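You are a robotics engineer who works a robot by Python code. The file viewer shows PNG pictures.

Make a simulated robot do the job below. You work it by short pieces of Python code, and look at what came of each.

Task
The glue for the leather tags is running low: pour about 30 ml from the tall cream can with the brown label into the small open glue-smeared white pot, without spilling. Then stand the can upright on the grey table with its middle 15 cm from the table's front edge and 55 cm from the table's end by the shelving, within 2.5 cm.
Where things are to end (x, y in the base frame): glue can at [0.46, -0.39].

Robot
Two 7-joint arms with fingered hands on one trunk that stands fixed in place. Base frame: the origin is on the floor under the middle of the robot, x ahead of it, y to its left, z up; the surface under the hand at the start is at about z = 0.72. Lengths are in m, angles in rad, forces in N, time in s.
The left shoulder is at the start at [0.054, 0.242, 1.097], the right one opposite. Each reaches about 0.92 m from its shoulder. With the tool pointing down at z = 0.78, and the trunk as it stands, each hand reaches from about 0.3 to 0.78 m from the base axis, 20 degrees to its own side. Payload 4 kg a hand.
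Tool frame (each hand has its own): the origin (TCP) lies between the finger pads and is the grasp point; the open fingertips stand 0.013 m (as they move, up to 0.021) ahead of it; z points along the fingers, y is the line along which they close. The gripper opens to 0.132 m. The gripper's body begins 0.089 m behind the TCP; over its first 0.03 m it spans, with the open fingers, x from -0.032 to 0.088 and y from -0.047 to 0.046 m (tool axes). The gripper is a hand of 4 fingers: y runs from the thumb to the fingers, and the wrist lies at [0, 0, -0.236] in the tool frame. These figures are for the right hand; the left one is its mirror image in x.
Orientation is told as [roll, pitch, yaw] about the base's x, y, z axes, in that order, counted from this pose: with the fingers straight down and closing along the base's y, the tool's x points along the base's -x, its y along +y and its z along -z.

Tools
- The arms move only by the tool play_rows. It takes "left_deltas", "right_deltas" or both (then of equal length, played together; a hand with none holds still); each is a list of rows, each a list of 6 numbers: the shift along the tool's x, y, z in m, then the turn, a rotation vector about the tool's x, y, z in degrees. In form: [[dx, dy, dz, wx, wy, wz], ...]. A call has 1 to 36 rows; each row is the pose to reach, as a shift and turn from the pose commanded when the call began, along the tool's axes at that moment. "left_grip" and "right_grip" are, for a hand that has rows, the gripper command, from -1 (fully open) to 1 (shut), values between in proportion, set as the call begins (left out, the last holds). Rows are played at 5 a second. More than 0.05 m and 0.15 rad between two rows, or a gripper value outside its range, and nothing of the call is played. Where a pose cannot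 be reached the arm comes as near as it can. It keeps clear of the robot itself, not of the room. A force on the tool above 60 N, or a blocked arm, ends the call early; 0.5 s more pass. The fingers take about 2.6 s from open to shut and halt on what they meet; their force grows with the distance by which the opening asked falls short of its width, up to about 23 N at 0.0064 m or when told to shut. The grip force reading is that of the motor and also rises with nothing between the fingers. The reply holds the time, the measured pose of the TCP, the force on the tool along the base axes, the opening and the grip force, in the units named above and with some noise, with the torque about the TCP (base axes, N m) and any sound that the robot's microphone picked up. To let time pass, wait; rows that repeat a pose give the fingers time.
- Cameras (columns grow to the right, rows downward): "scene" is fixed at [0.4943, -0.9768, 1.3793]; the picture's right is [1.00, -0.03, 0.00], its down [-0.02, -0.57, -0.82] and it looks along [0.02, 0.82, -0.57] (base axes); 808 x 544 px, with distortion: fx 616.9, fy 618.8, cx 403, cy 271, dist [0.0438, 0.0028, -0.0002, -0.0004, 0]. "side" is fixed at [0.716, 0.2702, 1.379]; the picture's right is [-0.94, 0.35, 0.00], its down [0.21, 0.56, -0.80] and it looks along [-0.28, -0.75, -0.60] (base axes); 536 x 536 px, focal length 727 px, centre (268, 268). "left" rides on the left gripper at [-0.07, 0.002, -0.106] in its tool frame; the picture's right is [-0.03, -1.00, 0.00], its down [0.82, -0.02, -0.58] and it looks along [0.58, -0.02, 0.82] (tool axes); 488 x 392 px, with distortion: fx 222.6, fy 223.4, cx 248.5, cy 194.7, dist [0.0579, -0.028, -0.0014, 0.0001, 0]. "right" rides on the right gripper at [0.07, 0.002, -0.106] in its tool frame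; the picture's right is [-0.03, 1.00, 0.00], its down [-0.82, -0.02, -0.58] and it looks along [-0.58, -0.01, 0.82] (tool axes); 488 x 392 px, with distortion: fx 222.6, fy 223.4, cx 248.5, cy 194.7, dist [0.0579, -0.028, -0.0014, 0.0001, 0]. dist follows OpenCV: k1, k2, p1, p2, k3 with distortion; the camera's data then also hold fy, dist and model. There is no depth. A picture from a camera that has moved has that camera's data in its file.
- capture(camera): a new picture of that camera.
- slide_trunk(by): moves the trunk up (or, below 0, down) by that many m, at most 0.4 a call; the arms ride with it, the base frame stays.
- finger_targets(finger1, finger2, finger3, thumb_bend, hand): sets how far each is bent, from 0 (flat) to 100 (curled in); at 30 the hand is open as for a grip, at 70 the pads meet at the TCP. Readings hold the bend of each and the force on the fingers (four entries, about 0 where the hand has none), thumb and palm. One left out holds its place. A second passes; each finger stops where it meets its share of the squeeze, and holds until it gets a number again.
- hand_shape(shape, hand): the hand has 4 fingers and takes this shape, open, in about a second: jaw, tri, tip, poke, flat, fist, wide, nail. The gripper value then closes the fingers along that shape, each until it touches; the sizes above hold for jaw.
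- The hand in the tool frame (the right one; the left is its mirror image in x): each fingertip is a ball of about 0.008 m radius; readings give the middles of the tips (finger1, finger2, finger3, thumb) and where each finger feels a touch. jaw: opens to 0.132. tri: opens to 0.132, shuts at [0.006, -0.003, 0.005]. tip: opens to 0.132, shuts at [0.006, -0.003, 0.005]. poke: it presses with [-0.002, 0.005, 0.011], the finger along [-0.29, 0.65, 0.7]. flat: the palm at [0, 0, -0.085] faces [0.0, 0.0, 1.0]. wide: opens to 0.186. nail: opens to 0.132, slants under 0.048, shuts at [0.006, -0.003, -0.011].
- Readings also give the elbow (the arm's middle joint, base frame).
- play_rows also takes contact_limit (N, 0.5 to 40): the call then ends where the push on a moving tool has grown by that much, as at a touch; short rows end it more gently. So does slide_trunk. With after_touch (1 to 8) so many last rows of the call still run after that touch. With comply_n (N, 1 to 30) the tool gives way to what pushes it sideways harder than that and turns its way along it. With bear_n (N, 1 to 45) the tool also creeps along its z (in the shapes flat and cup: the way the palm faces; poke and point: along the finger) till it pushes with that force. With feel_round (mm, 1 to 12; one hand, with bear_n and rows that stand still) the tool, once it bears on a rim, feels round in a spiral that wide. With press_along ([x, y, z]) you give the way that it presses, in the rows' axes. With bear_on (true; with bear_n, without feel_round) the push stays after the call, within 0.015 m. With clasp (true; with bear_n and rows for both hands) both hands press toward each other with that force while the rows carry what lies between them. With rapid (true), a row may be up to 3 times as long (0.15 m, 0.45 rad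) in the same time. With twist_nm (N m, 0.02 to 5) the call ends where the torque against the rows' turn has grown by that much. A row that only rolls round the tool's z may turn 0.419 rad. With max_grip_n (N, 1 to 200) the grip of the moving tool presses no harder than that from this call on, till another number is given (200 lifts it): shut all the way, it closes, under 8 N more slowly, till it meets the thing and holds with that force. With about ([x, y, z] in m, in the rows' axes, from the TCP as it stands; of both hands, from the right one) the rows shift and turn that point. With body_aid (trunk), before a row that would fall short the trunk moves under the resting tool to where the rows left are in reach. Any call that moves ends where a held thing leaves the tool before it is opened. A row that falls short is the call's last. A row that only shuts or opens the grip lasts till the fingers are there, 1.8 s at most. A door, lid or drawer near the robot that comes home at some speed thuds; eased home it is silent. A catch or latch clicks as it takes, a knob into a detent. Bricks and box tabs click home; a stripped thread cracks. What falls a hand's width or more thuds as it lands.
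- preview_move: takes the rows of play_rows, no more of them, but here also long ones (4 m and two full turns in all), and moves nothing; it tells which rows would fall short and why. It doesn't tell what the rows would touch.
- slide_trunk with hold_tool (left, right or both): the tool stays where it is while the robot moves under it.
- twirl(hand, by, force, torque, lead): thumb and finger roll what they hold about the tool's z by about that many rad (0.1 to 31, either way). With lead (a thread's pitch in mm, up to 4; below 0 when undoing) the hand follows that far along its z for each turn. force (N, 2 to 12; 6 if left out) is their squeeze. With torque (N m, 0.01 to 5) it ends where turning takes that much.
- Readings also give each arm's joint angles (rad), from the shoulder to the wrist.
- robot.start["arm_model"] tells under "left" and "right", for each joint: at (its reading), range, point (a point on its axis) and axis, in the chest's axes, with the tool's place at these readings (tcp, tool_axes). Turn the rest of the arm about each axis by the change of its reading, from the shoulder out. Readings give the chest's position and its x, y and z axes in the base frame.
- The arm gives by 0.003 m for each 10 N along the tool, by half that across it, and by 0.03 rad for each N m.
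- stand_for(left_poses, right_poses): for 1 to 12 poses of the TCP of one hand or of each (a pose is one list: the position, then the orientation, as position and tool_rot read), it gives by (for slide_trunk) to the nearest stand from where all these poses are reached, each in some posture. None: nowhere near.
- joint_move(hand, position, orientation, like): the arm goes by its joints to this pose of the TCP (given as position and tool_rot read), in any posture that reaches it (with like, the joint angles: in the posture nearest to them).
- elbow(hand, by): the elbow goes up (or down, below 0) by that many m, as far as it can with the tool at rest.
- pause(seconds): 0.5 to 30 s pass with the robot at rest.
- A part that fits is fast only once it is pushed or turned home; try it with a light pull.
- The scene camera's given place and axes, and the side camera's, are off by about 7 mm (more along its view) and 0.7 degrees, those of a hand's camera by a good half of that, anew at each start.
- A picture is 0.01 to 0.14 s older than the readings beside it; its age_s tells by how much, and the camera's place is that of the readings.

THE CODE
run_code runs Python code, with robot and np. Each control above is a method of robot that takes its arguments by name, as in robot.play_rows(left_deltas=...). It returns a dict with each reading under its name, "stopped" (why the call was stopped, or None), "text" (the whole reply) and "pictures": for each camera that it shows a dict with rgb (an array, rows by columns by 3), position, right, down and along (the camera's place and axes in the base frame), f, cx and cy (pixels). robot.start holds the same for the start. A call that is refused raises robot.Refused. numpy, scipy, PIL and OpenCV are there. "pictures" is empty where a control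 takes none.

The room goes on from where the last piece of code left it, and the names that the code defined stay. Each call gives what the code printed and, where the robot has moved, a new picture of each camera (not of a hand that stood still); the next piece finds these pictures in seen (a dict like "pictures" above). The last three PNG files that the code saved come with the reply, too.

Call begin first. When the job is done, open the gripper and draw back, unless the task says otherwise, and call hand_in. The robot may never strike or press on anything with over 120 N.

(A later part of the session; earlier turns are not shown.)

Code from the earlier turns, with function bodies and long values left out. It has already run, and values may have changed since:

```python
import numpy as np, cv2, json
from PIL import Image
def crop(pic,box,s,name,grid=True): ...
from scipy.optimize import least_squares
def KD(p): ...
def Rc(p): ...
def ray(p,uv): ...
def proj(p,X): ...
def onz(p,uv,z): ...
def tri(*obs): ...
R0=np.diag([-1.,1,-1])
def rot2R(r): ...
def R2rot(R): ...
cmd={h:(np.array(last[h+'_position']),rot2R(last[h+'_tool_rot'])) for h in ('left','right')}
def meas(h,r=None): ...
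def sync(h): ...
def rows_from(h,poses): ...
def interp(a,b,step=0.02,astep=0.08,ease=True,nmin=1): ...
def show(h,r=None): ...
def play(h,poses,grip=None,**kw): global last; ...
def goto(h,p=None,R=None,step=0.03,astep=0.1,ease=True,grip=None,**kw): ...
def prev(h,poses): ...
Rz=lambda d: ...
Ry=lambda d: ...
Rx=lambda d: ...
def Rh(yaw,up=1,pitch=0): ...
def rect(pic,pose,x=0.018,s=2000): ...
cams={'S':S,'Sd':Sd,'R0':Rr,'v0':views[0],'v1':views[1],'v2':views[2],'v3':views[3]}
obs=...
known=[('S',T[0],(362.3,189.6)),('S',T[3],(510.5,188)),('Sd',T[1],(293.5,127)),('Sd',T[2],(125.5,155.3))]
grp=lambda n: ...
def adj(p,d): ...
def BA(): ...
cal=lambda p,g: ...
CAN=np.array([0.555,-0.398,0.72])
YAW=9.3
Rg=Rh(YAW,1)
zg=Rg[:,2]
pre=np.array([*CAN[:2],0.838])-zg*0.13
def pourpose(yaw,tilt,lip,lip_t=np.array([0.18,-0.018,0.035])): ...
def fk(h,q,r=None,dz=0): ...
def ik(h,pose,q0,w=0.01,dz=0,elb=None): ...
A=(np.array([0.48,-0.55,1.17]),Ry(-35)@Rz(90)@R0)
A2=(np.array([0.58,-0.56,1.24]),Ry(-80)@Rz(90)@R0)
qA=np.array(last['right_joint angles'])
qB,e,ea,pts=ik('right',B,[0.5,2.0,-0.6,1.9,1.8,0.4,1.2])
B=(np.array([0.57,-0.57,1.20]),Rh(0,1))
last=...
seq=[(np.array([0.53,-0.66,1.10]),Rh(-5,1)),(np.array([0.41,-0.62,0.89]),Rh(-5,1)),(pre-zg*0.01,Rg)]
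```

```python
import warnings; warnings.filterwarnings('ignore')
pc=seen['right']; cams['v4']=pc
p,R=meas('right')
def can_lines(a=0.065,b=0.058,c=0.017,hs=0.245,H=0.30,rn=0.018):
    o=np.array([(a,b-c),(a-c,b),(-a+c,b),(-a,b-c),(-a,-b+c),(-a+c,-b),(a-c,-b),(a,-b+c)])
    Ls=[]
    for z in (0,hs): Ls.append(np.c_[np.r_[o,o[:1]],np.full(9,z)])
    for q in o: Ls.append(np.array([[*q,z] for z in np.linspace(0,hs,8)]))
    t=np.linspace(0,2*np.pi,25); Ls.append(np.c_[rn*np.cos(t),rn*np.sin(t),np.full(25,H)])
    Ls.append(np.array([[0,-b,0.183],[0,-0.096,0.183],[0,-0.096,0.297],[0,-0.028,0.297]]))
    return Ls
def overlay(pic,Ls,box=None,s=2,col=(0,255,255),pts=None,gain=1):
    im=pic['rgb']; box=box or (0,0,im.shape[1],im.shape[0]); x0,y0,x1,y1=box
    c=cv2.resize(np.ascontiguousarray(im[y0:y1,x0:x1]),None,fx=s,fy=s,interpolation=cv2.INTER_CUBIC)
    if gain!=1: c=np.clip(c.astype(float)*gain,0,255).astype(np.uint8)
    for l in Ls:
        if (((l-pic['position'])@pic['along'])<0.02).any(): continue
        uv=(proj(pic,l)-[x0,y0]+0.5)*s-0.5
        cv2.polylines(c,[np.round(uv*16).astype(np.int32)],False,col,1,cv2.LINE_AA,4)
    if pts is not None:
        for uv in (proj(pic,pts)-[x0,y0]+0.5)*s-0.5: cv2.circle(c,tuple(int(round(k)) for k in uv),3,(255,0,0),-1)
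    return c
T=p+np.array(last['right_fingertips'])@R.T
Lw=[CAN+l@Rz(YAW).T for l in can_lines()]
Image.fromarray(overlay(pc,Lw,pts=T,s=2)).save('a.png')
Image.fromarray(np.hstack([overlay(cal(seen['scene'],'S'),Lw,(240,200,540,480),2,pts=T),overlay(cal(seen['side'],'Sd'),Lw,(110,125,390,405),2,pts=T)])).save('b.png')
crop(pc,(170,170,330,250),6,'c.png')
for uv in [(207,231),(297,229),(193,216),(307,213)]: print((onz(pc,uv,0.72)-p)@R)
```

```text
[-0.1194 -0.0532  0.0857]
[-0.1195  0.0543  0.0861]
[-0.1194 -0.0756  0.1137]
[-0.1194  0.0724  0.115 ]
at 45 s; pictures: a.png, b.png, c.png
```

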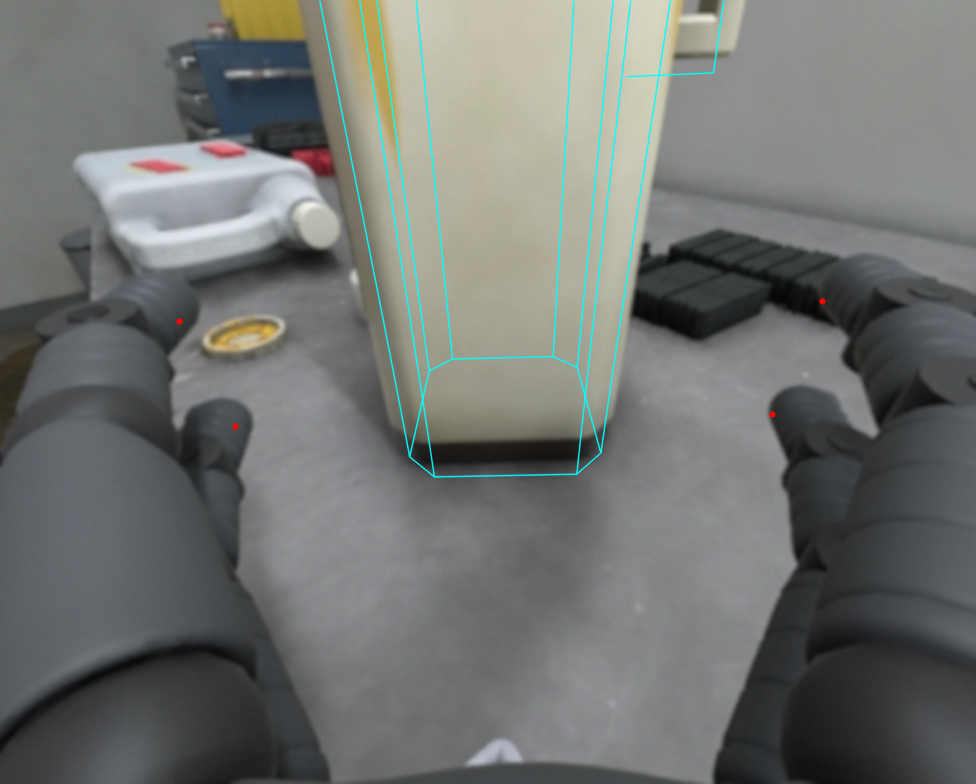

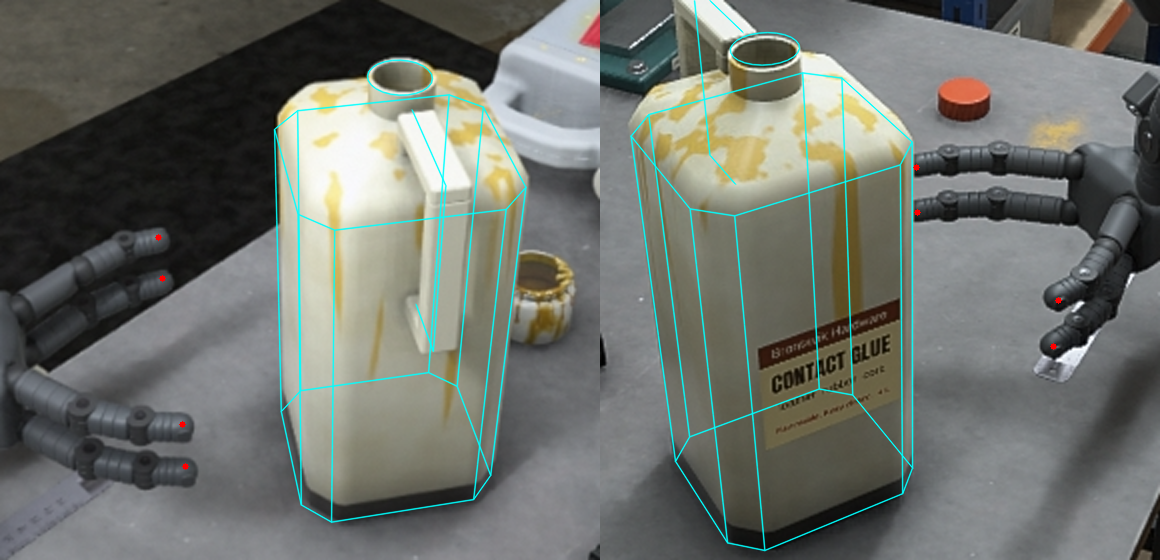

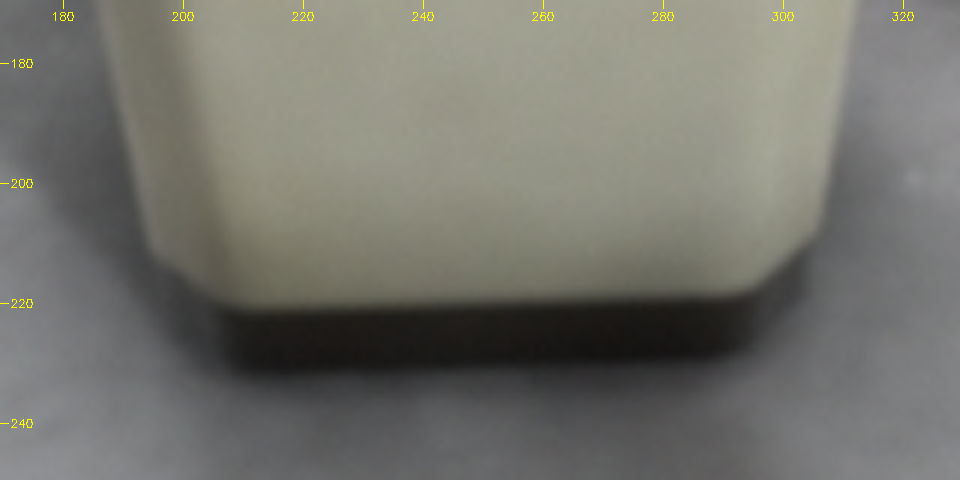

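```python
known+=[('v4',T[0],(429,145)),('v4',T[1],(402.5,208.5)),('v4',T[2],(110,213.5)),('v4',T[3],(84,151.5))]
obs['lid']['v4']=(122,165.5)
obs['h_b_m']['v4']=(368.5,25)
DC,PX=BA()
C={c:cal(cams[c],grp(c)) for c in cams}
# fit can silhouette edges / bottom corners
def canpt(x,k,z):
    cx,cy,yaw,a,b,c,z0=x
    o=[(a,b-c),(a-c,b),(-a+c,b),(-a,b-c),(-a,-b+c),(-a+c,-b),(a-c,-b),(a,-b+c)][k]
    return np.array([cx,cy,z0])+Rz(yaw)@np.array([*o,z])
# top edge of dark foot band (height hb), corner indices
fo=[('v4',3,(208,221)),('v4',4,(295.5,218.3)),('v4',2,(194.5,211)),('v4',5,(306.5,208)),
    ('S',4,(393,443)),('S',5,(411,452)),('S',6,(478.5,441)),('S',7,(487.5,429.5)),
    ('Sd',7,(145.5,345)),('Sd',0,(174,388)),('Sd',1,(194,391)),('Sd',2,(260.5,364))]
bo=[('v4',3,(208,231.5)),('v4',4,(293,228.5)),('S',5,(410.5,459.5)),('S',6,(478,449.5)),('Sd',0,(175,396.5)),('Sd',1,(194.5,399)),('Sd',2,(260,372))]
def res(x):
    r=[proj(C[c],canpt(x[:7],k,x[7]))[0]-uv for c,k,uv in fo]+[proj(C[c],canpt(x[:7],k,0))[0]-uv for c,k,uv in bo]
    return np.ravel(r)
f=least_squares(res,[0.555,-0.398,9.3,0.065,0.058,0.017,0.72,0.012]); print(f.x,np.round(f.fun.reshape(-1,2),1))
cx_=f.x
Lw=[np.array([cx_[0],cx_[1],cx_[6]])+l@Rz(cx_[2]).T for l in can_lines(*cx_[3:6],hs=0.255,H=PX['spout'][2]-cx_[6])]
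Image.fromarray(overlay(C['v4'],Lw,pts=T,s=2)).save('a.png')
Image.fromarray(np.hstack([overlay(cal(seen['scene'],'S'),Lw,(240,200,540,480),2,pts=T),overlay(cal(seen['side'],'Sd'),Lw,(110,125,390,405),2,pts=T)])).save('b.png')
print((np.array([cx_[0],cx_[1],cx_[6]])-p)@R)
```

```text
S [ 0.0025 -0.0089 -0.0025  0.0113 -0.0016  0.0026]
Sd [-0.007   0.0006  0.0015  0.0026 -0.0048 -0.0011]
R [-0.003   0.0005  0.0104  0.0023 -0.0024  0.002 ]
L [ 0. -0. -0. -0.  0.  0.]
spout [ 0.556  -0.3976  1.0187] {'S': [0.0, 2.0], 'Sd': [-0.5, -0.4], 'v0': [-0.1, 0.1], 'v1': [-0.1, 1.4], 'v2': [-0.2, -0.3], 'v3': [2.6, 0.5]}
h_o_p [ 0.5826 -0.4907  1.0163] {'S': [-0.1, -0.2], 'Sd': [0.1, 0.2], 'v0': [-0.3, -0.3]}
h_o_m [ 0.563  -0.494   1.0163] {'S': [0.5, -1.4], 'Sd': [0.3, 0.1], 'v0': [0.1, -0.2], 'R0': [-2.8, -4.0]}
h_i_m [ 0.5511 -0.4298  1.0189] {'S': [-0.2, -1.0], 'v0': [-0.4, -0.6], 'v1': [-0.2, -0.1], 'R0': [-0.0, -1.4]}
h_i_p [ 0.5712 -0.4236  1.0143] {'S': [-0.2, 1.3], 'Sd': [0.0, -0.5], 'v0': [0.2, -0.1], 'v1': [-0.9, 2.2]}
h_b_m [ 0.565  -0.4935  0.9034] {'S': [-0.1, 0.1], 'R0': [0.7, 2.9], 'v4': [0.1, 0.3]}
lid [ 0.6081 -0.1775  0.7323] {'Sd': [0.0, 0.0], 'v3': [0.4, 1.4], 'v4': [1.0, -0.0]}
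redcap [ 0.2826 -0.7722  0.7464] {'Sd': [0.1, 0.0], 'R0': [-0.1, 0.2]}
ruler [ 0.3586 -0.4229  0.7221] {'S': [-0.0, 0.1], 'Sd': [0.0, 0.1], 'R0': [-0.3, 1.1], 'v0': [1.2, 1.0]}
[ 0.5569 -0.3948  9.3969  0.0627  0.0637  0.0175  0.728   0.014 ] [[ 0.4  0.2]
 [-0.5  1.1]
 [ 0.5 -0. ]
 [ 1.5  0.6]
 [ 1.2 -0.3]
 [-0.8 -0.4]
 [-0.1 -0.2]
 [-0.2 -1.2]
 [-1.  -2.7]
 [ 0.3  0.1]
 [-0.   1.1]
 [-0.3  1.1]
 [ 2.  -0.8]
 [ 0.8  0.5]
 [-0.4 -0.9]
 [-0.4 -1.6]
 [ 0.2 -0.2]
 [ 0.2  1.3]
 [ 0.3  1.2]]
[-0.1113 -0.0022  0.1414]
at 45 s; pictures: a.png, b.png
```

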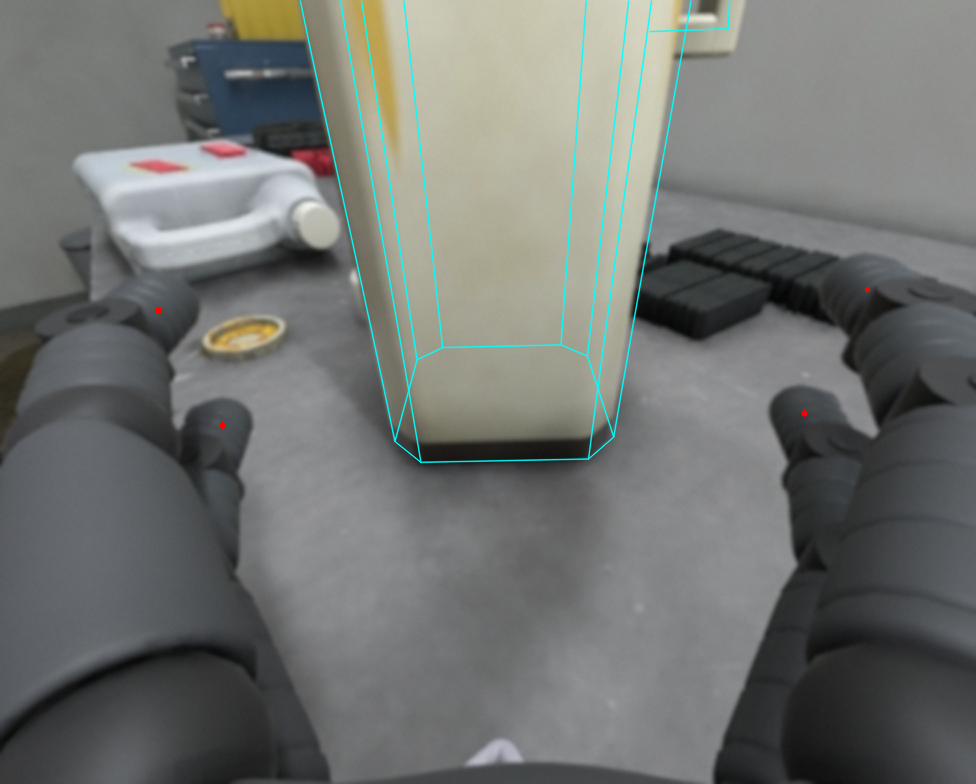

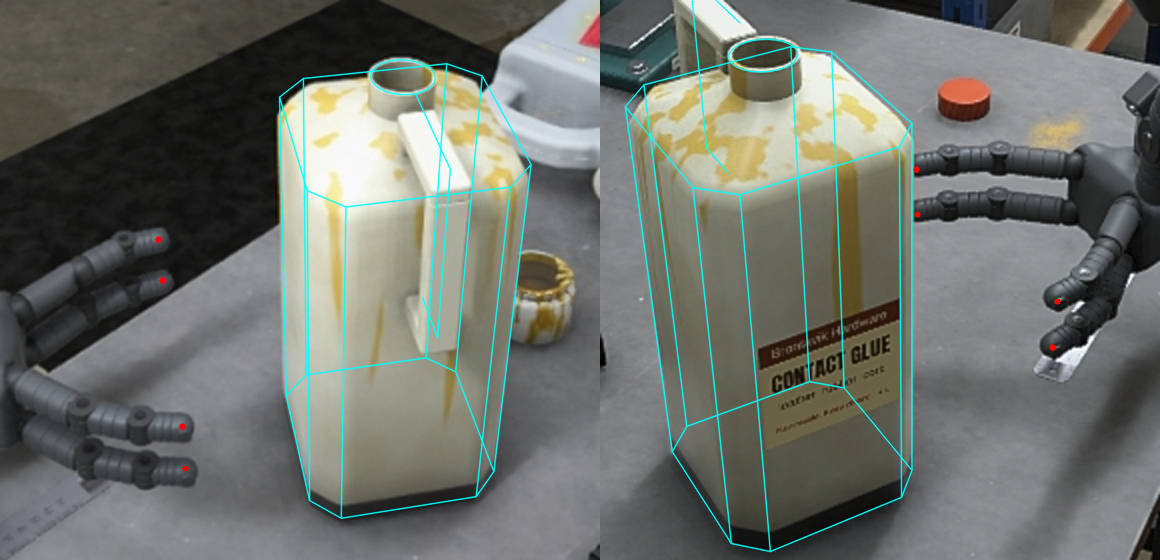

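```python
CAN=np.array([cx_[0],cx_[1],0.726])
POT=np.array([0.677,-0.277,0.769])
camL=np.array([-0.07,0.002,-0.106])
def lookpose(yaw,pitch,elev,d,target):
    R=Rh(yaw,-1,pitch)
    v=np.array([np.cos(np.radians(yaw))*np.cos(np.radians(elev)),np.sin(np.radians(yaw))*np.cos(np.radians(elev)),-np.sin(np.radians(elev))])
    return (target-v*d-R@camL,R)
L1=lookpose(-50,25,55,0.24,POT); print(L1)
sync('left')
mid=(np.array([0.55,-0.10,1.05]),Rh(-35,-1,50))
print(prev('left',[mid,L1]))
q=np.array(last['left_joint angles'])
for a,b in ((cmd['left'],mid),(mid,L1)):
    for ps in interp(a,b,0.05,0.2,False):
        q,e,ea,pts=ik('left',ps,q,w=0.03)
    print(np.round(q,2),e,ea,pts[3],pts[5])
```

```text
(array([ 0.6297, -0.2238,  0.8574]), array([[-0.2717,  0.766 ,  0.5826],
       [ 0.3237,  0.6428, -0.6943],
       [-0.9063,  0.    , -0.4226]]))
every row is in reach
left fingertips at the last pose, as now bent (base frame): [[0.696, -0.187, 0.87], [0.686, -0.175, 0.837], [0.573, -0.27, 0.837], [0.583, -0.282, 0.87]]
[ 1.79  0.25 -1.29  1.8  -1.98  1.44 -0.63] 5.078474250480639e-06 6.161452347398132e-05 [0.4014 0.3003 1.1372] [ 0.4255 -0.0128  1.2311]
[ 1.32  0.11 -1.48  1.45 -2.7   0.61 -0.72] 1.176842610530511e-05 8.554709931005719e-05 [0.3843 0.2497 0.9694] [ 0.492  -0.0596  0.9573]
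at 45 s; pictures: scene, side
```

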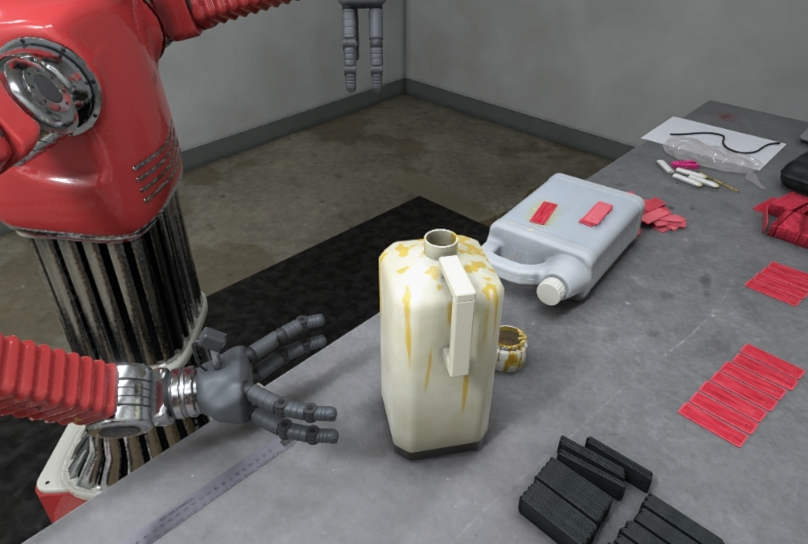

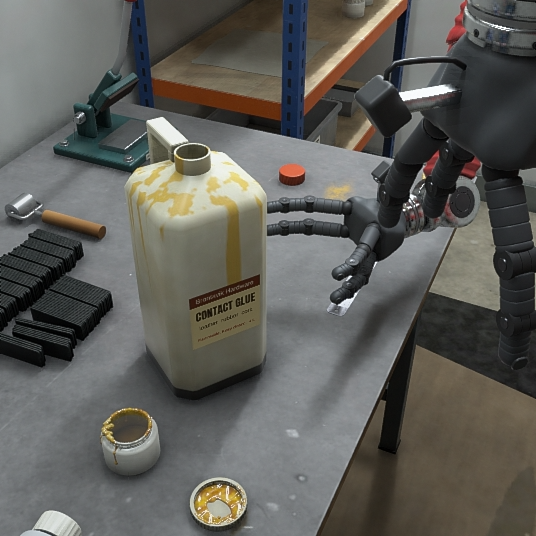

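```python
def avgpic(cam,n=6):
    ps=[robot.capture(camera=cam)['pictures'][cam] for i in range(n)]
    q=dict(ps[-1]); q['rgb']=np.round(np.mean([k['rgb'] for k in ps],0)).astype(np.uint8)
    for k in ('position','right','down','along'): q[k]=np.mean([a[k] for a in ps],0)
    return q
base_side=avgpic('side',8); base_scene=avgpic('scene',6)
goto('left',*mid); show('left')
goto('left',*L1); show('left'); show('right')
last=robot.pause(seconds=0.5)
base_L1=avgpic('left',6)
u,v=map(int,proj(base_L1,POT)[0])
crop(base_L1,(u-50,v-50,u+50,v+50),9,'a.png')
crop(base_side,(90,395,170,485),10,'b.png')
crop(base_scene,(480,315,540,380),12,'c.png')
```

```text
left t 49.0 stop None
   position [0.5524, -0.1015, 1.0479];   tool_rot [-0.006, -0.693, -0.602];   ft_force [-0.3, 0.1, -0.5];   ft_torque [-0.02, -0.01, 0.0];   finger_gap 0.132;   gripper_force 0.1;   bend [30.0, 30.0, 30.0, 30.0];   finger forces [0.1, 0.0, 0.0, 0.0, 0.0, 0.0];   joint angles [1.915, 0.246, -1.431, 1.773, -1.895, 1.312, -0.585];   elbow [0.3974, 0.2979, 1.1703];
left t 52.0 stop None
   position [0.632, -0.2268, 0.8561];   tool_rot [-0.001, -1.136, -0.873];   ft_force [0.6, -0.3, 0.2];   ft_torque [-0.03, 0.03, 0.01];   finger_gap 0.132;   gripper_force 0.1;   bend [30.0, 30.0, 30.0, 30.0];   finger forces [0.0, 0.1, 0.0, 0.0, 0.0, 0.0];   joint angles [1.403, 0.082, -1.597, 1.407, -2.721, 0.565, -0.581];   elbow [0.3941, 0.2423, 0.9906];
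right t 52.0 stop None
   position [0.4179, -0.42, 0.8397];   tool_rot [0.343, 1.567, -2.64];   ft_force [0.3, 0.2, 0.0];   ft_torque [-0.01, -0.03, 0.01];   finger_gap 0.1479;   gripper_force 0.2;   bend [22.0, 22.0, 22.0, 19.0];   finger forces [0.1, 0.1, 0.1, 0.0, 0.0, 0.1];   joint angles [0.688, 1.67, -1.662, 2.182, 1.655, 1.08, 1.079];   elbow [0.0491, -0.5956, 1.1007];
at 52 s; pictures: scene, left, side, a.png, b.png, c.png
```

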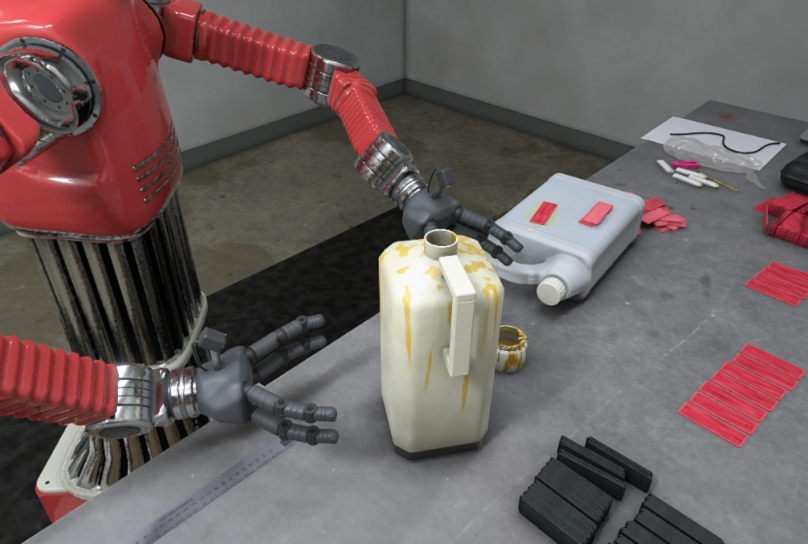

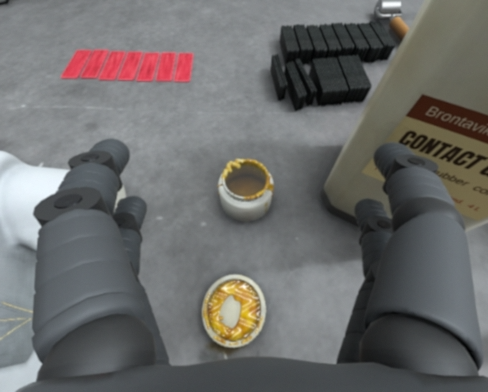

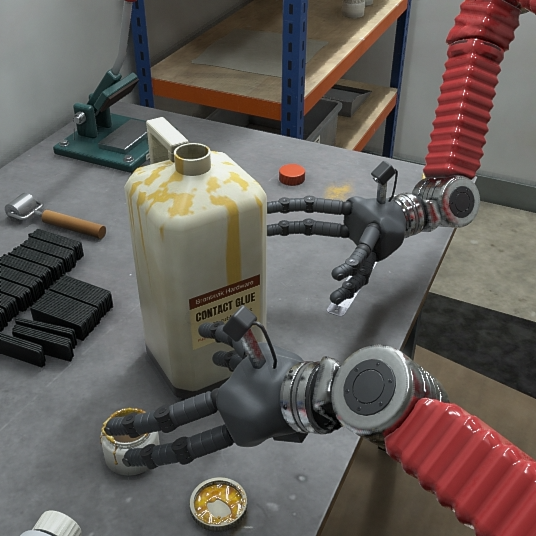

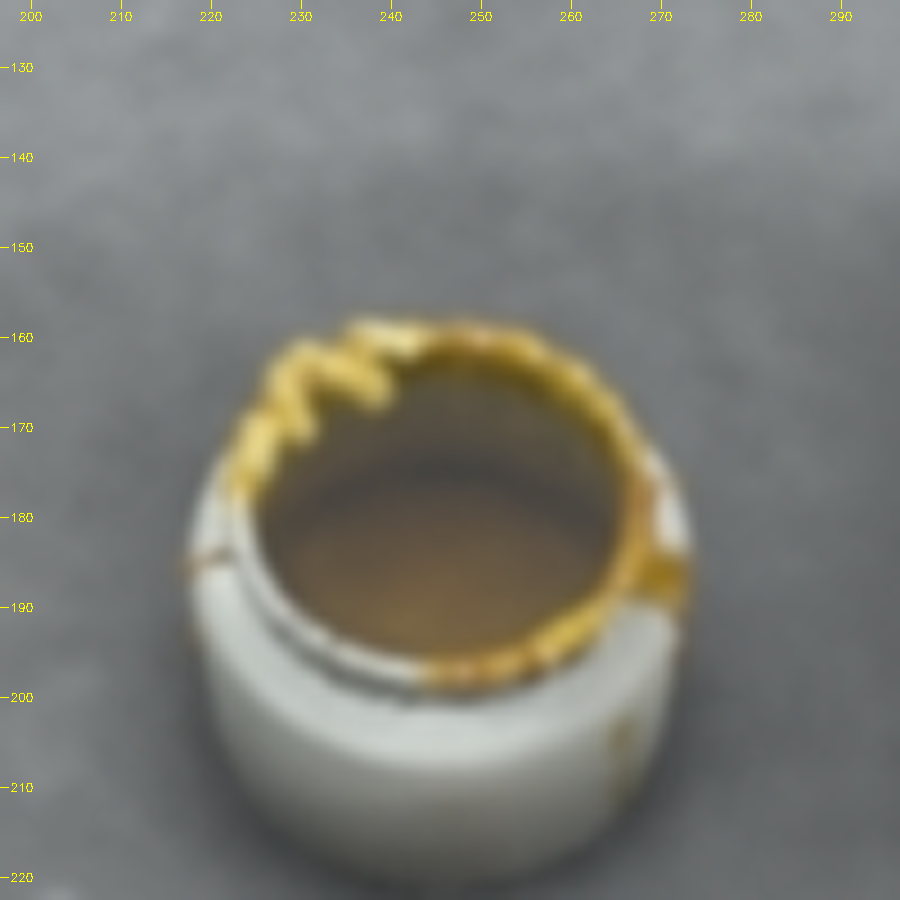

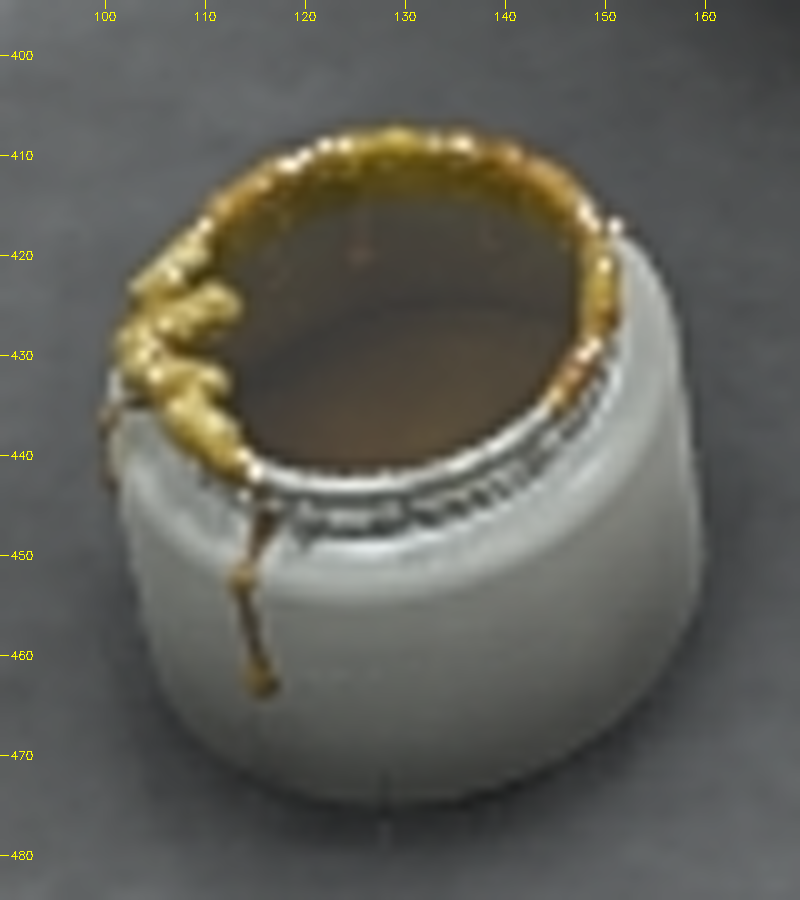

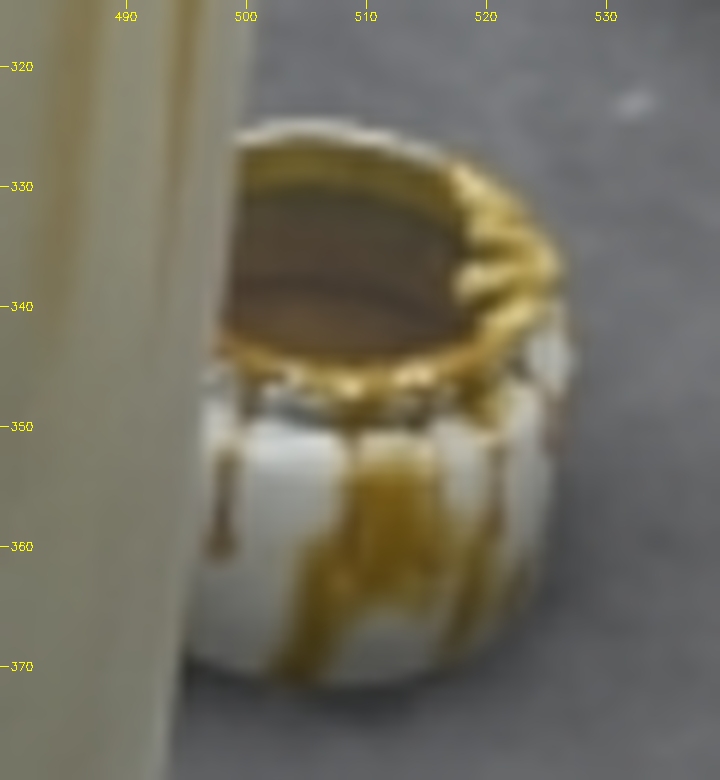

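```python
cams['L1']=base_L1
pl,Rl=meas('left'); TL=pl+np.array(last['left_fingertips'])@Rl.T
print(last['left_fingertips'],proj(base_L1,TL))
Image.fromarray(overlay(base_L1,[],pts=TL,box=(40,120,460,360),s=3,gain=1.3)).save('a.png')
rim={'Sd':[(129,408.3),(119,410.8),(141,410.5),(148.5,416.5),(148.5,429.5),(142,437.8),(132,442.3),(122,443.2),(115,441.8)],
     'S':[(500,325.8),(506,325.2),(512,326.2),(516,327.7),(508.5,346),(514.5,345.5),(502,344.7)],
     'L1':[(250,160),(256,161.5),(264,168),(268,180),(261,193),(248,197.3),(240,196.8),(232,193.3),(226,187.5),(223.3,180)]}
liq={'Sd':[(134,424.6),(127,425.6),(120,428.3),(141,425.2),(146,426.7)],'S':[(500,337.8),(505,337.4),(510,338),(515,339.7)],'L1':[(246,172.8),(238,173.8),(231,177),(255,174),(263,178)]}
def circ_res(cam,uvs,c,r):
    out=[]
    t=np.linspace(0,2*np.pi,721); P=proj(cam,c+np.c_[r*np.cos(t),r*np.sin(t),0*t]); pc_=proj(cam,c)[0]
    for uv in uvs:
        d=np.linalg.norm(P-uv,axis=1); i=d.argmin(); i=i%720
        tg=P[(i+1)]-P[i-1 if i>0 else 719]; n=np.array([tg[1],-tg[0]])/np.linalg.norm(tg)
        if n@(P[i]-pc_)<0: n=-n
        out.append(n@(np.array(uv)-P[i]))
    return np.array(out)
for c in rim:
    cam=C[c] if c in C else base_L1
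    for z in (0.77,):
        f=least_squares(lambda x:circ_res(cam,rim[c],np.array([x[0],x[1],z]),x[2]),[0.677,-0.277,0.025],x_scale=0.001,diff_step=1e-4)
        print(c,f.x,np.round(f.fun,1),proj(cam,[f.x[0],f.x[1],z]))
```

```text
[[-0.0187, 0.0733, 0.0057], [0.0183, 0.074, 0.0054], [0.018, -0.0741, 0.0043], [-0.0175, -0.0741, 0.0048]] [[115.7206 143.7723]
 [133.595  199.9196]
 [367.3682 204.5143]
 [389.0489 152.1411]]
Sd [ 0.6775 -0.2768  0.0244] [ 0.1 -0.  -0.1  0.1 -0.3  0.3  0.  -0.1 -0. ] [[127.5051 425.4197]]
S [ 0.6759 -0.2787  0.0234] [ 0.  -0.  -0.1  0.   0.   0.  -0. ] [[507.4519 335.3827]]
L1 [ 0.674  -0.2715  0.0236] [ 0.1  0.3 -0.3 -0.2  0.3 -0.   0.  -0.1 -0.  -0. ] [[245.7944 177.6392]]
at 52 s; pictures: a.png
```

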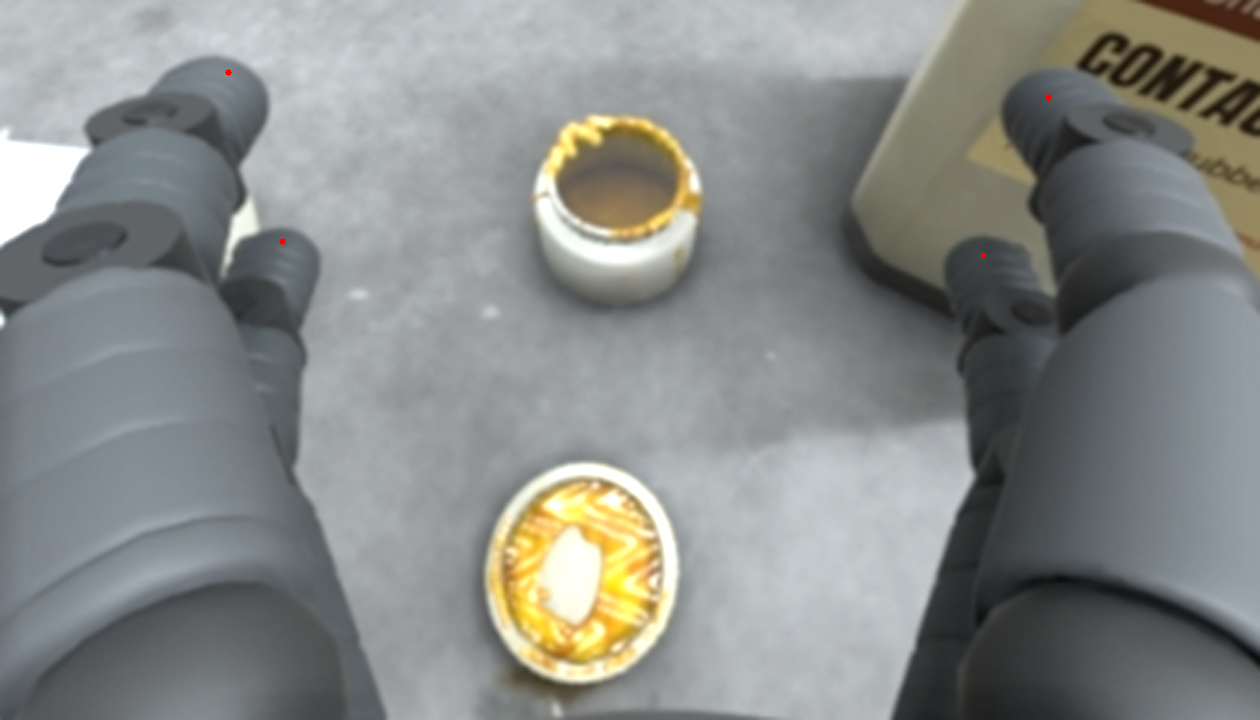

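```python
known+=[('L1',TL[0],(112.3,154.5)),('L1',TL[1],(133,208.5)),('L1',TL[2],(368,211.3)),('L1',TL[3],(389.7,159))]
obs['pot']={'Sd':(127.5,425.42),'S':(507.45,335.38),'L1':(245.8,177.64)}
obs['lid']['L1']=(234,307.5)
DC,PX=BA()
C={c:cal(cams[c],grp(c)) for c in cams}
POT=PX['pot'].copy()
rimfit={}
for c in rim:
    f=least_squares(lambda x:circ_res(C[c],rim[c],np.array([x[0],x[1],POT[2]]),x[2]),[0.677,-0.277,0.025],x_scale=0.001,diff_step=1e-4)
    rimfit[c]=f.x; print(c,f.x)
for r in (0.022,0.024,0.026,0.028,0.03):
    out=[]
    for c in liq:
        f=least_squares(lambda x:circ_res(C[c],liq[c],np.array([*rimfit[c][:2],x[0]]),r),[0.745],x_scale=0.001,diff_step=1e-4)
        out.append((c,round(1000*(POT[2]-f.x[0]),1),np.round(np.std(f.fun),2)))
    print(r,out)
def ring(c,r): 
    t=np.linspace(0,2*np.pi,61); return np.array(c)+np.c_[r*np.cos(t),r*np.sin(t),0*t]
sd=cal(base_side,'Sd')
cxy=rimfit['Sd'][:2]
Image.fromarray(overlay(sd,[ring([*cxy,POT[2]],0.0243),ring([*cxy,0.727],0.031),ring([*cxy,0.759],0.031)],(90,395,170,485),10)).save('a.png')
```

```text
S [ 0.0013 -0.0071 -0.0035  0.0088 -0.0035  0.0038]
Sd [-0.0066  0.0003  0.0023  0.0031 -0.0042 -0.0007]
R [-0.0031  0.0005  0.0105  0.0029 -0.0028  0.0024]
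L [ 0.0004 -0.0048  0.0013  0.0001  0.0003 -0.0075]
spout [ 0.5561 -0.3974  1.0186] {'S': [0.0, 2.1], 'Sd': [-0.5, -0.4], 'v0': [-0.2, 0.0], 'v1': [-0.2, 1.4], 'v2': [-0.2, -0.3], 'v3': [2.6, 0.6]}
h_o_p [ 0.5827 -0.4906  1.0161] {'S': [-0.1, -0.2], 'Sd': [0.1, 0.2], 'v0': [-0.3, -0.3]}
h_o_m [ 0.5631 -0.4939  1.0161] {'S': [0.5, -1.4], 'Sd': [0.3, 0.1], 'v0': [0.1, -0.2], 'R0': [-2.8, -4.3]}
h_i_m [ 0.5512 -0.4297  1.0189] {'S': [-0.2, -1.0], 'v0': [-0.4, -0.6], 'v1': [-0.2, -0.1], 'R0': [-0.1, -1.4]}
h_i_p [ 0.5713 -0.4235  1.0142] {'S': [-0.2, 1.3], 'Sd': [0.0, -0.5], 'v0': [0.1, -0.1], 'v1': [-1.0, 2.2]}
h_b_m [ 0.5652 -0.4935  0.9033] {'S': [-0.1, 0.1], 'R0': [0.7, 2.8], 'v4': [0.1, 0.3]}
lid [ 0.608  -0.1782  0.7318] {'Sd': [-0.0, -0.1], 'v3': [0.4, 0.8], 'v4': [1.4, 0.2], 'L1': [-0.2, 0.4]}
redcap [ 0.2829 -0.7726  0.7458] {'Sd': [0.1, 0.0], 'R0': [-0.2, 0.2]}
ruler [ 0.3591 -0.4228  0.7222] {'S': [-0.1, 0.1], 'Sd': [-0.0, 0.1], 'R0': [-0.2, 1.3], 'v0': [0.9, 1.0]}
pot [ 0.6773 -0.277   0.7696] {'Sd': [0.1, 0.1], 'S': [0.2, -0.1], 'L1': [0.6, -0.3]}
Sd [ 0.6774 -0.2772  0.0244]
S [ 0.677  -0.2771  0.0235]
L1 [ 0.6775 -0.2763  0.0238]
0.022 [('Sd', np.float64(23.6), np.float64(0.84)), ('S', np.float64(23.0), np.float64(0.28)), ('L1', np.float64(20.4), np.float64(0.96))]
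0.024 [('Sd', np.float64(26.1), np.float64(0.59)), ('S', np.float64(24.9), np.float64(0.26)), ('L1', np.float64(23.7), np.float64(0.74))]
0.026 [('Sd', np.float64(28.7), np.float64(0.39)), ('S', np.float64(26.7), np.float64(0.25)), ('L1', np.float64(26.9), np.float64(0.57))]
0.028 [('Sd', np.float64(31.1), np.float64(0.24)), ('S', np.float64(28.5), np.float64(0.25)), ('L1', np.float64(30.1), np.float64(0.44))]
0.03 [('Sd', np.float64(33.6), np.float64(0.16)), ('S', np.float64(30.3), np.float64(0.25)), ('L1', np.float64(33.3), np.float64(0.35))]
at 52 s; pictures: a.png
```

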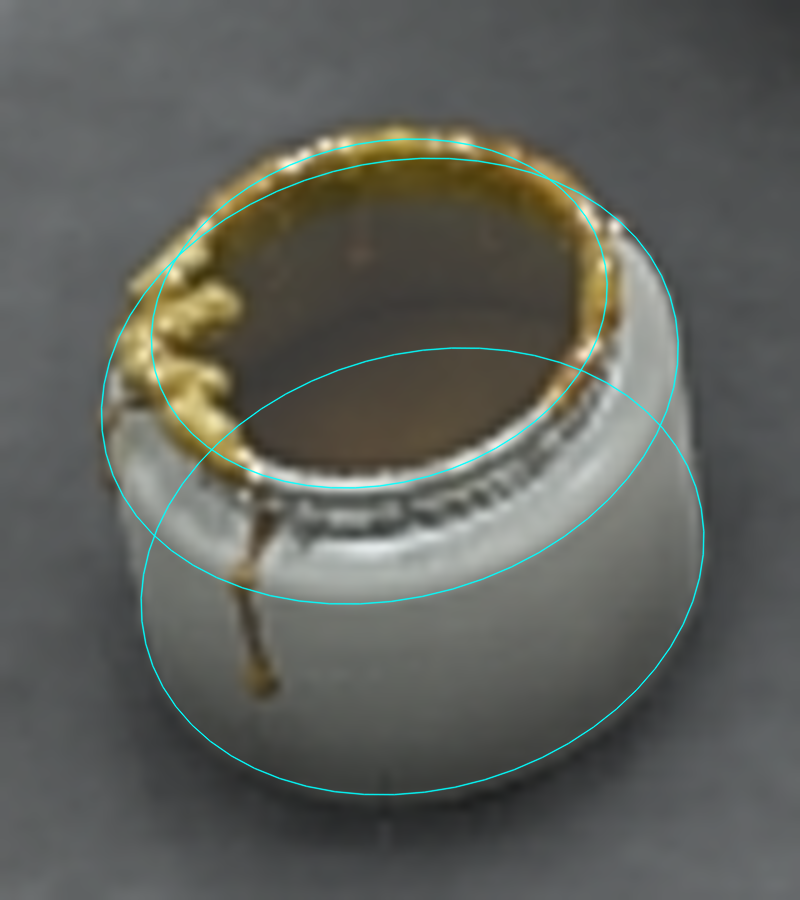

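```python
goto('left',np.array([0.53,-0.10,1.0]),Rh(-35,-1,35))
CAN=np.array([0.5563,-0.3962,0.726]); Rg=Rh(9.4,1); zg=Rg[:,2]
p,R=meas('right'); off=p-cmd['right'][0]; print('off',off)
gr=np.array([*CAN[:2],0.842])-zg*0.033-off
goto('right',gr-zg*0.08,Rg,grip=-0.85)
F0=robot.pause(seconds=3); print(F0['right_ft_force'],F0['right_ft_torque'])
goto('right',gr,Rg,step=0.01,contact_limit=4); show('right')
print(last['text'][last['text'].find('right_position'):])
```

```text
off [0.0009 0.0007 0.0017]
[0.9, 0.7, -0.3] [-0.02, -0.02, 0.04]
right t 62.9 stop None
   position [0.5219, -0.4028, 0.8413];   tool_rot [0.39, 1.567, -2.591];   ft_force [-0.1, -0.9, 0.3];   ft_torque [-0.03, 0.04, -0.03];   finger_gap 0.172;   gripper_force 0.0;   bend [11.0, 11.0, 11.0, 0.0];   finger forces [0.0, 0.0, 0.0, 0.1, 0.0, 0.0];   joint angles [0.794, 1.487, -1.496, 2.046, 1.855, 0.862, 0.972];   elbow [0.0917, -0.5952, 1.0494];
right_position: [0.5219, -0.4028, 0.8413]
right_tool_rot: [0.39, 1.567, -2.591]
right_ft_force: [-0.1, -0.9, 0.3]
right_ft_torque: [-0.03, 0.04, -0.03]
right_finger_gap: 0.172
right_gripper_force: 0.0
right_shape: wide
right_bend: [11.0, 11.0, 11.0, 0.0]
right_finger forces: [0.0, 0.0, 0.0, 0.1, 0.0, 0.0]
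right_fingertips: [[0.0177, 0.0942, -0.0082], [-0.0179, 0.0945, -0.008], [-0.0182, -0.0937, -0.0081], [0.0185, -0.0949, -0.0086]]
right_joint angles: [0.794, 1.487, -1.496, 2.046, 1.855, 0.862, 0.972]
right_elbow: [0.0917, -0.5952, 1.0494]
right joints allow a turn about the tool's z of: [1.92, -3.84]
trunk travel left (down, up): [-0.325, 0.43]
chest position: [0.0335, 0.008, 1.1024]
chest axes: [[0.9915, -0.0009, -0.1299], [0.0, 1.0, -0.0067], [0.1299, 0.0066, 0.9915]]
at 63 s; pictures: scene, right, left, side
```

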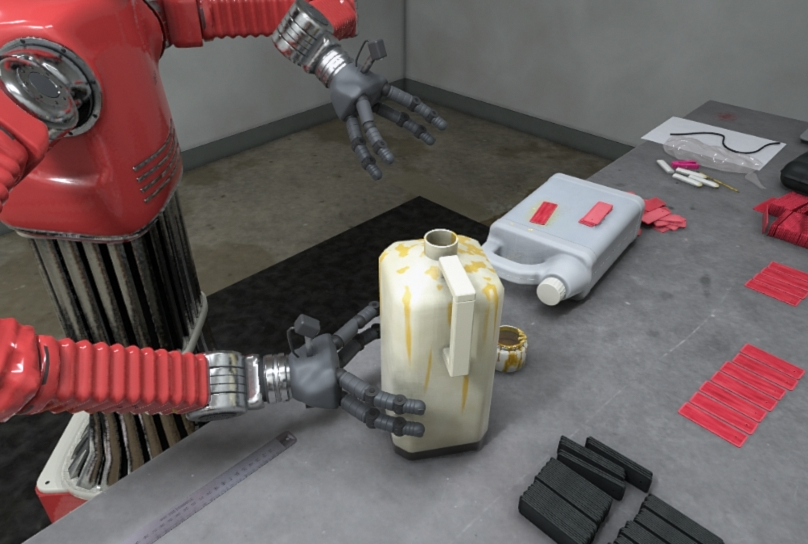

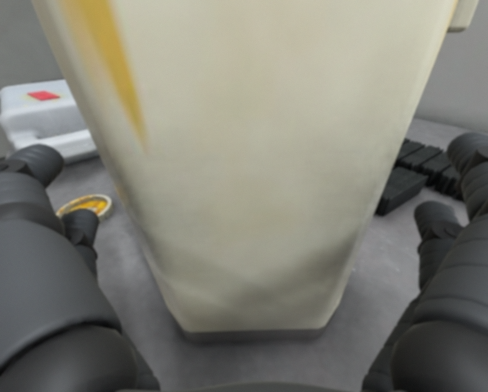

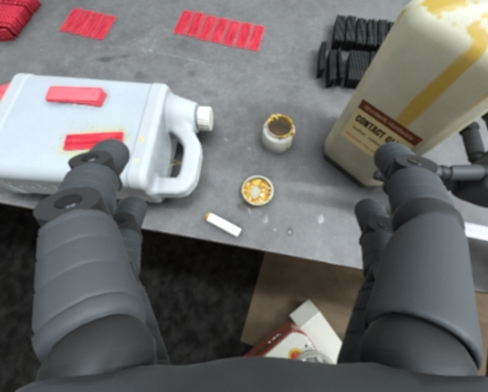

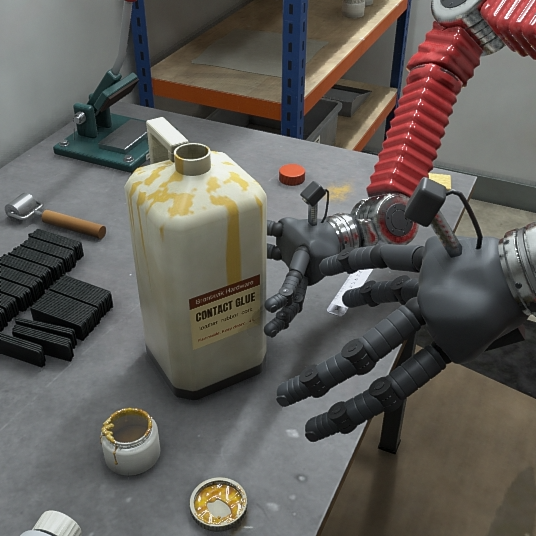

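```python
def rt(r=None):
    t=(r or last)['text']; print(t[:t.find('left_position')], t[t.find('right_position'):t.find('trunk travel')])
play('right',[cmd['right']]*3,grip=-0.5); show('right')
play('right',[cmd['right']]*8,grip=1,max_grip_n=8); rt()
play('right',[cmd['right']]*8,grip=1,max_grip_n=200); rt()
```

```text
right t 65.2 stop None
   position [0.5218, -0.4027, 0.8414];   tool_rot [0.288, 1.568, -2.694];   ft_force [-0.8, 0.0, 0.1];   ft_torque [0.02, 0.02, 0.01];   finger_gap 0.1393;   gripper_force 0.0;   bend [27.0, 27.0, 27.0, 24.0];   finger forces [0.0, 0.1, 0.0, 0.0, 0.1, 0.0];   joint angles [0.794, 1.489, -1.497, 2.047, 1.857, 0.862, 0.972];   elbow [0.0919, -0.5919, 1.0507];
time: 67.7
 right_position: [0.5221, -0.4028, 0.8395]
right_tool_rot: [0.197, 1.569, -2.784]
right_ft_force: [-2.5, 0.3, 0.5]
right_mean force: [-0.75, -0.24, 0.09]
right_ft_torque: [0.03, -0.01, 0.02]
right_finger_gap: 0.1223
right_gripper_force: 7.8
right_shape: wide
right_bend: [35.0, 35.0, 32.0, 32.0]
right_finger forces: [6.4, 6.3, 6.7, 0.0, 5.8, 0.0]
right_fingertips: [[0.0177, 0.0663, 0.0055], [-0.0179, 0.067, 0.0068], [-0.0187, -0.0703, 0.0061], [0.0173, -0.0695, 0.0068]]
right_touch: [[0.0179, 0.0617, 0.0067], [-0.0187, 0.0606, 0.0073], [-0.0182, -0.0647, 0.0071], [0.0179, -0.0649, 0.007]]
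right_joint angles: [0.794, 1.489, -1.497, 2.047, 1.854, 0.862, 0.974]
right_elbow: [0.0878, -0.5915, 1.0509]
right joints allow a turn about the tool's z of: [1.92, -3.84]

time: 69.3
 right_position: [0.5221, -0.4027, 0.8395]
right_tool_rot: [0.244, 1.57, -2.736]
right_ft_force: [-1.8, 0.3, -0.5]
right_mean force: [-1.51, -0.44, -0.11]
right_ft_torque: [0.02, 0.01, 0.02]
right_finger_gap: 0.1208
right_gripper_force: 22.8
right_shape: wide
right_bend: [35.0, 35.0, 33.0, 33.0]
right_finger forces: [19.2, 18.8, 19.0, 0.0, 18.7, 0.0]
right_fingertips: [[0.0173, 0.065, 0.0057], [-0.0177, 0.0651, 0.0067], [-0.0178, -0.0694, 0.0054], [0.0178, -0.0687, 0.0067]]
right_touch: [[0.018, 0.0591, 0.0073], [-0.0189, 0.06, 0.0074], [-0.018, -0.0643, 0.0066], [0.0176, -0.0651, 0.0075]]
right_joint angles: [0.794, 1.489, -1.497, 2.047, 1.854, 0.864, 0.974]
right_elbow: [0.0904, -0.5914, 1.0499]
right joints allow a turn about the tool's z of: [1.92, -3.84]
at 69 s; pictures: scene, right, side
```

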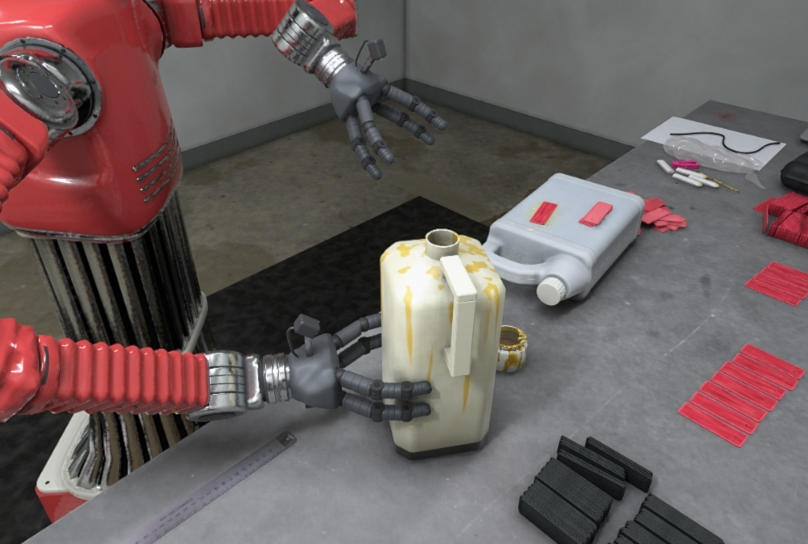

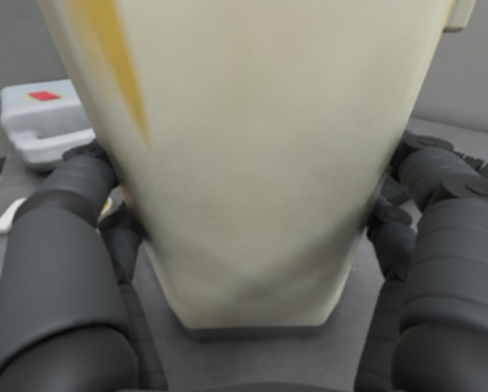

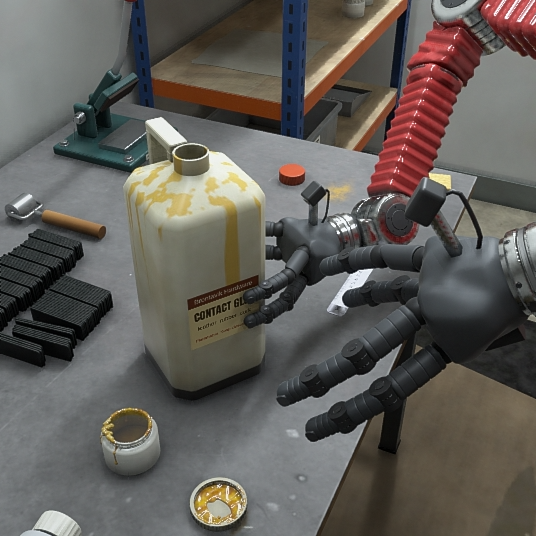

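```python
ref_grasp={c:avgpic(c,3) for c in ('right','side','scene')}; ref_pose=meas('right')
GR=cmd['right']
goto('right',GR[0]+[0,0,0.02],step=0.004); rt()
last=robot.pause(seconds=3); rt()
l1={c:avgpic(c,3) for c in ('right','side','scene')}
Image.fromarray(np.hstack([ref_grasp['right']['rgb'],l1['right']['rgb']])).save('a.png')
print(meas('right'))
```

```text
time: 71.2
 right_position: [0.5229, -0.4016, 0.8611]
right_tool_rot: [1.268, 1.566, -1.707]
right_ft_force: [-0.1, -0.2, -6.0]
right_ft_torque: [-0.03, 0.21, -0.02]
right_finger_gap: 0.1177
right_gripper_force: 23.0
right_shape: wide
right_bend: [38.0, 37.0, 34.0, 34.0]
right_finger forces: [17.0, 18.5, 19.3, 0.1, 16.6, 0.1]
right_fingertips: [[0.0183, 0.0609, 0.0075], [-0.0183, 0.0623, 0.0064], [-0.0187, -0.0667, 0.0056], [0.018, -0.0657, 0.0071]]
right_touch: [[0.0176, 0.057, 0.0079], [-0.0189, 0.058, 0.0079], [-0.0186, -0.0623, 0.0082], [0.0177, -0.0609, 0.0094]]
right_joint angles: [0.81, 1.529, -1.473, 2.087, 1.876, 0.829, 0.962]
right_elbow: [0.0868, -0.5945, 1.0651]
right joints allow a turn about the tool's z of: [2.094, -3.84]

time: 74.2
 right_position: [0.523, -0.4015, 0.8609]
right_tool_rot: [1.243, 1.567, -1.731]
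right_ft_force: [-0.3, 0.0, -6.0]
right_mean force: [-0.06, 0.01, -5.87]
right_ft_torque: [-0.01, 0.27, -0.01]
right_finger_gap: 0.1164
right_gripper_force: 23.4
right_shape: wide
right_bend: [38.0, 37.0, 34.0, 34.0]
right_finger forces: [17.4, 18.8, 20.0, 0.1, 16.6, 0.1]
right_fingertips: [[0.0183, 0.0609, 0.0075], [-0.0183, 0.0623, 0.0064], [-0.0187, -0.0667, 0.0056], [0.0191, -0.0659, 0.0073]]
right_touch: [[0.0186, 0.0566, 0.0079], [-0.0186, 0.0579, 0.0082], [-0.0187, -0.0617, 0.0089], [0.018, -0.0613, 0.0082]]
right_joint angles: [0.81, 1.529, -1.473, 2.087, 1.876, 0.829, 0.963]
right_elbow: [0.0868, -0.5945, 1.0651]

(array([ 0.523 , -0.4015,  0.8609]), array([[ 0.0006,  0.1668,  0.986 ],
       [ 0.0037, -0.986 ,  0.1668],
       [ 1.    ,  0.0036, -0.0012]]))
at 74 s; pictures: scene, right, side, a.png
```

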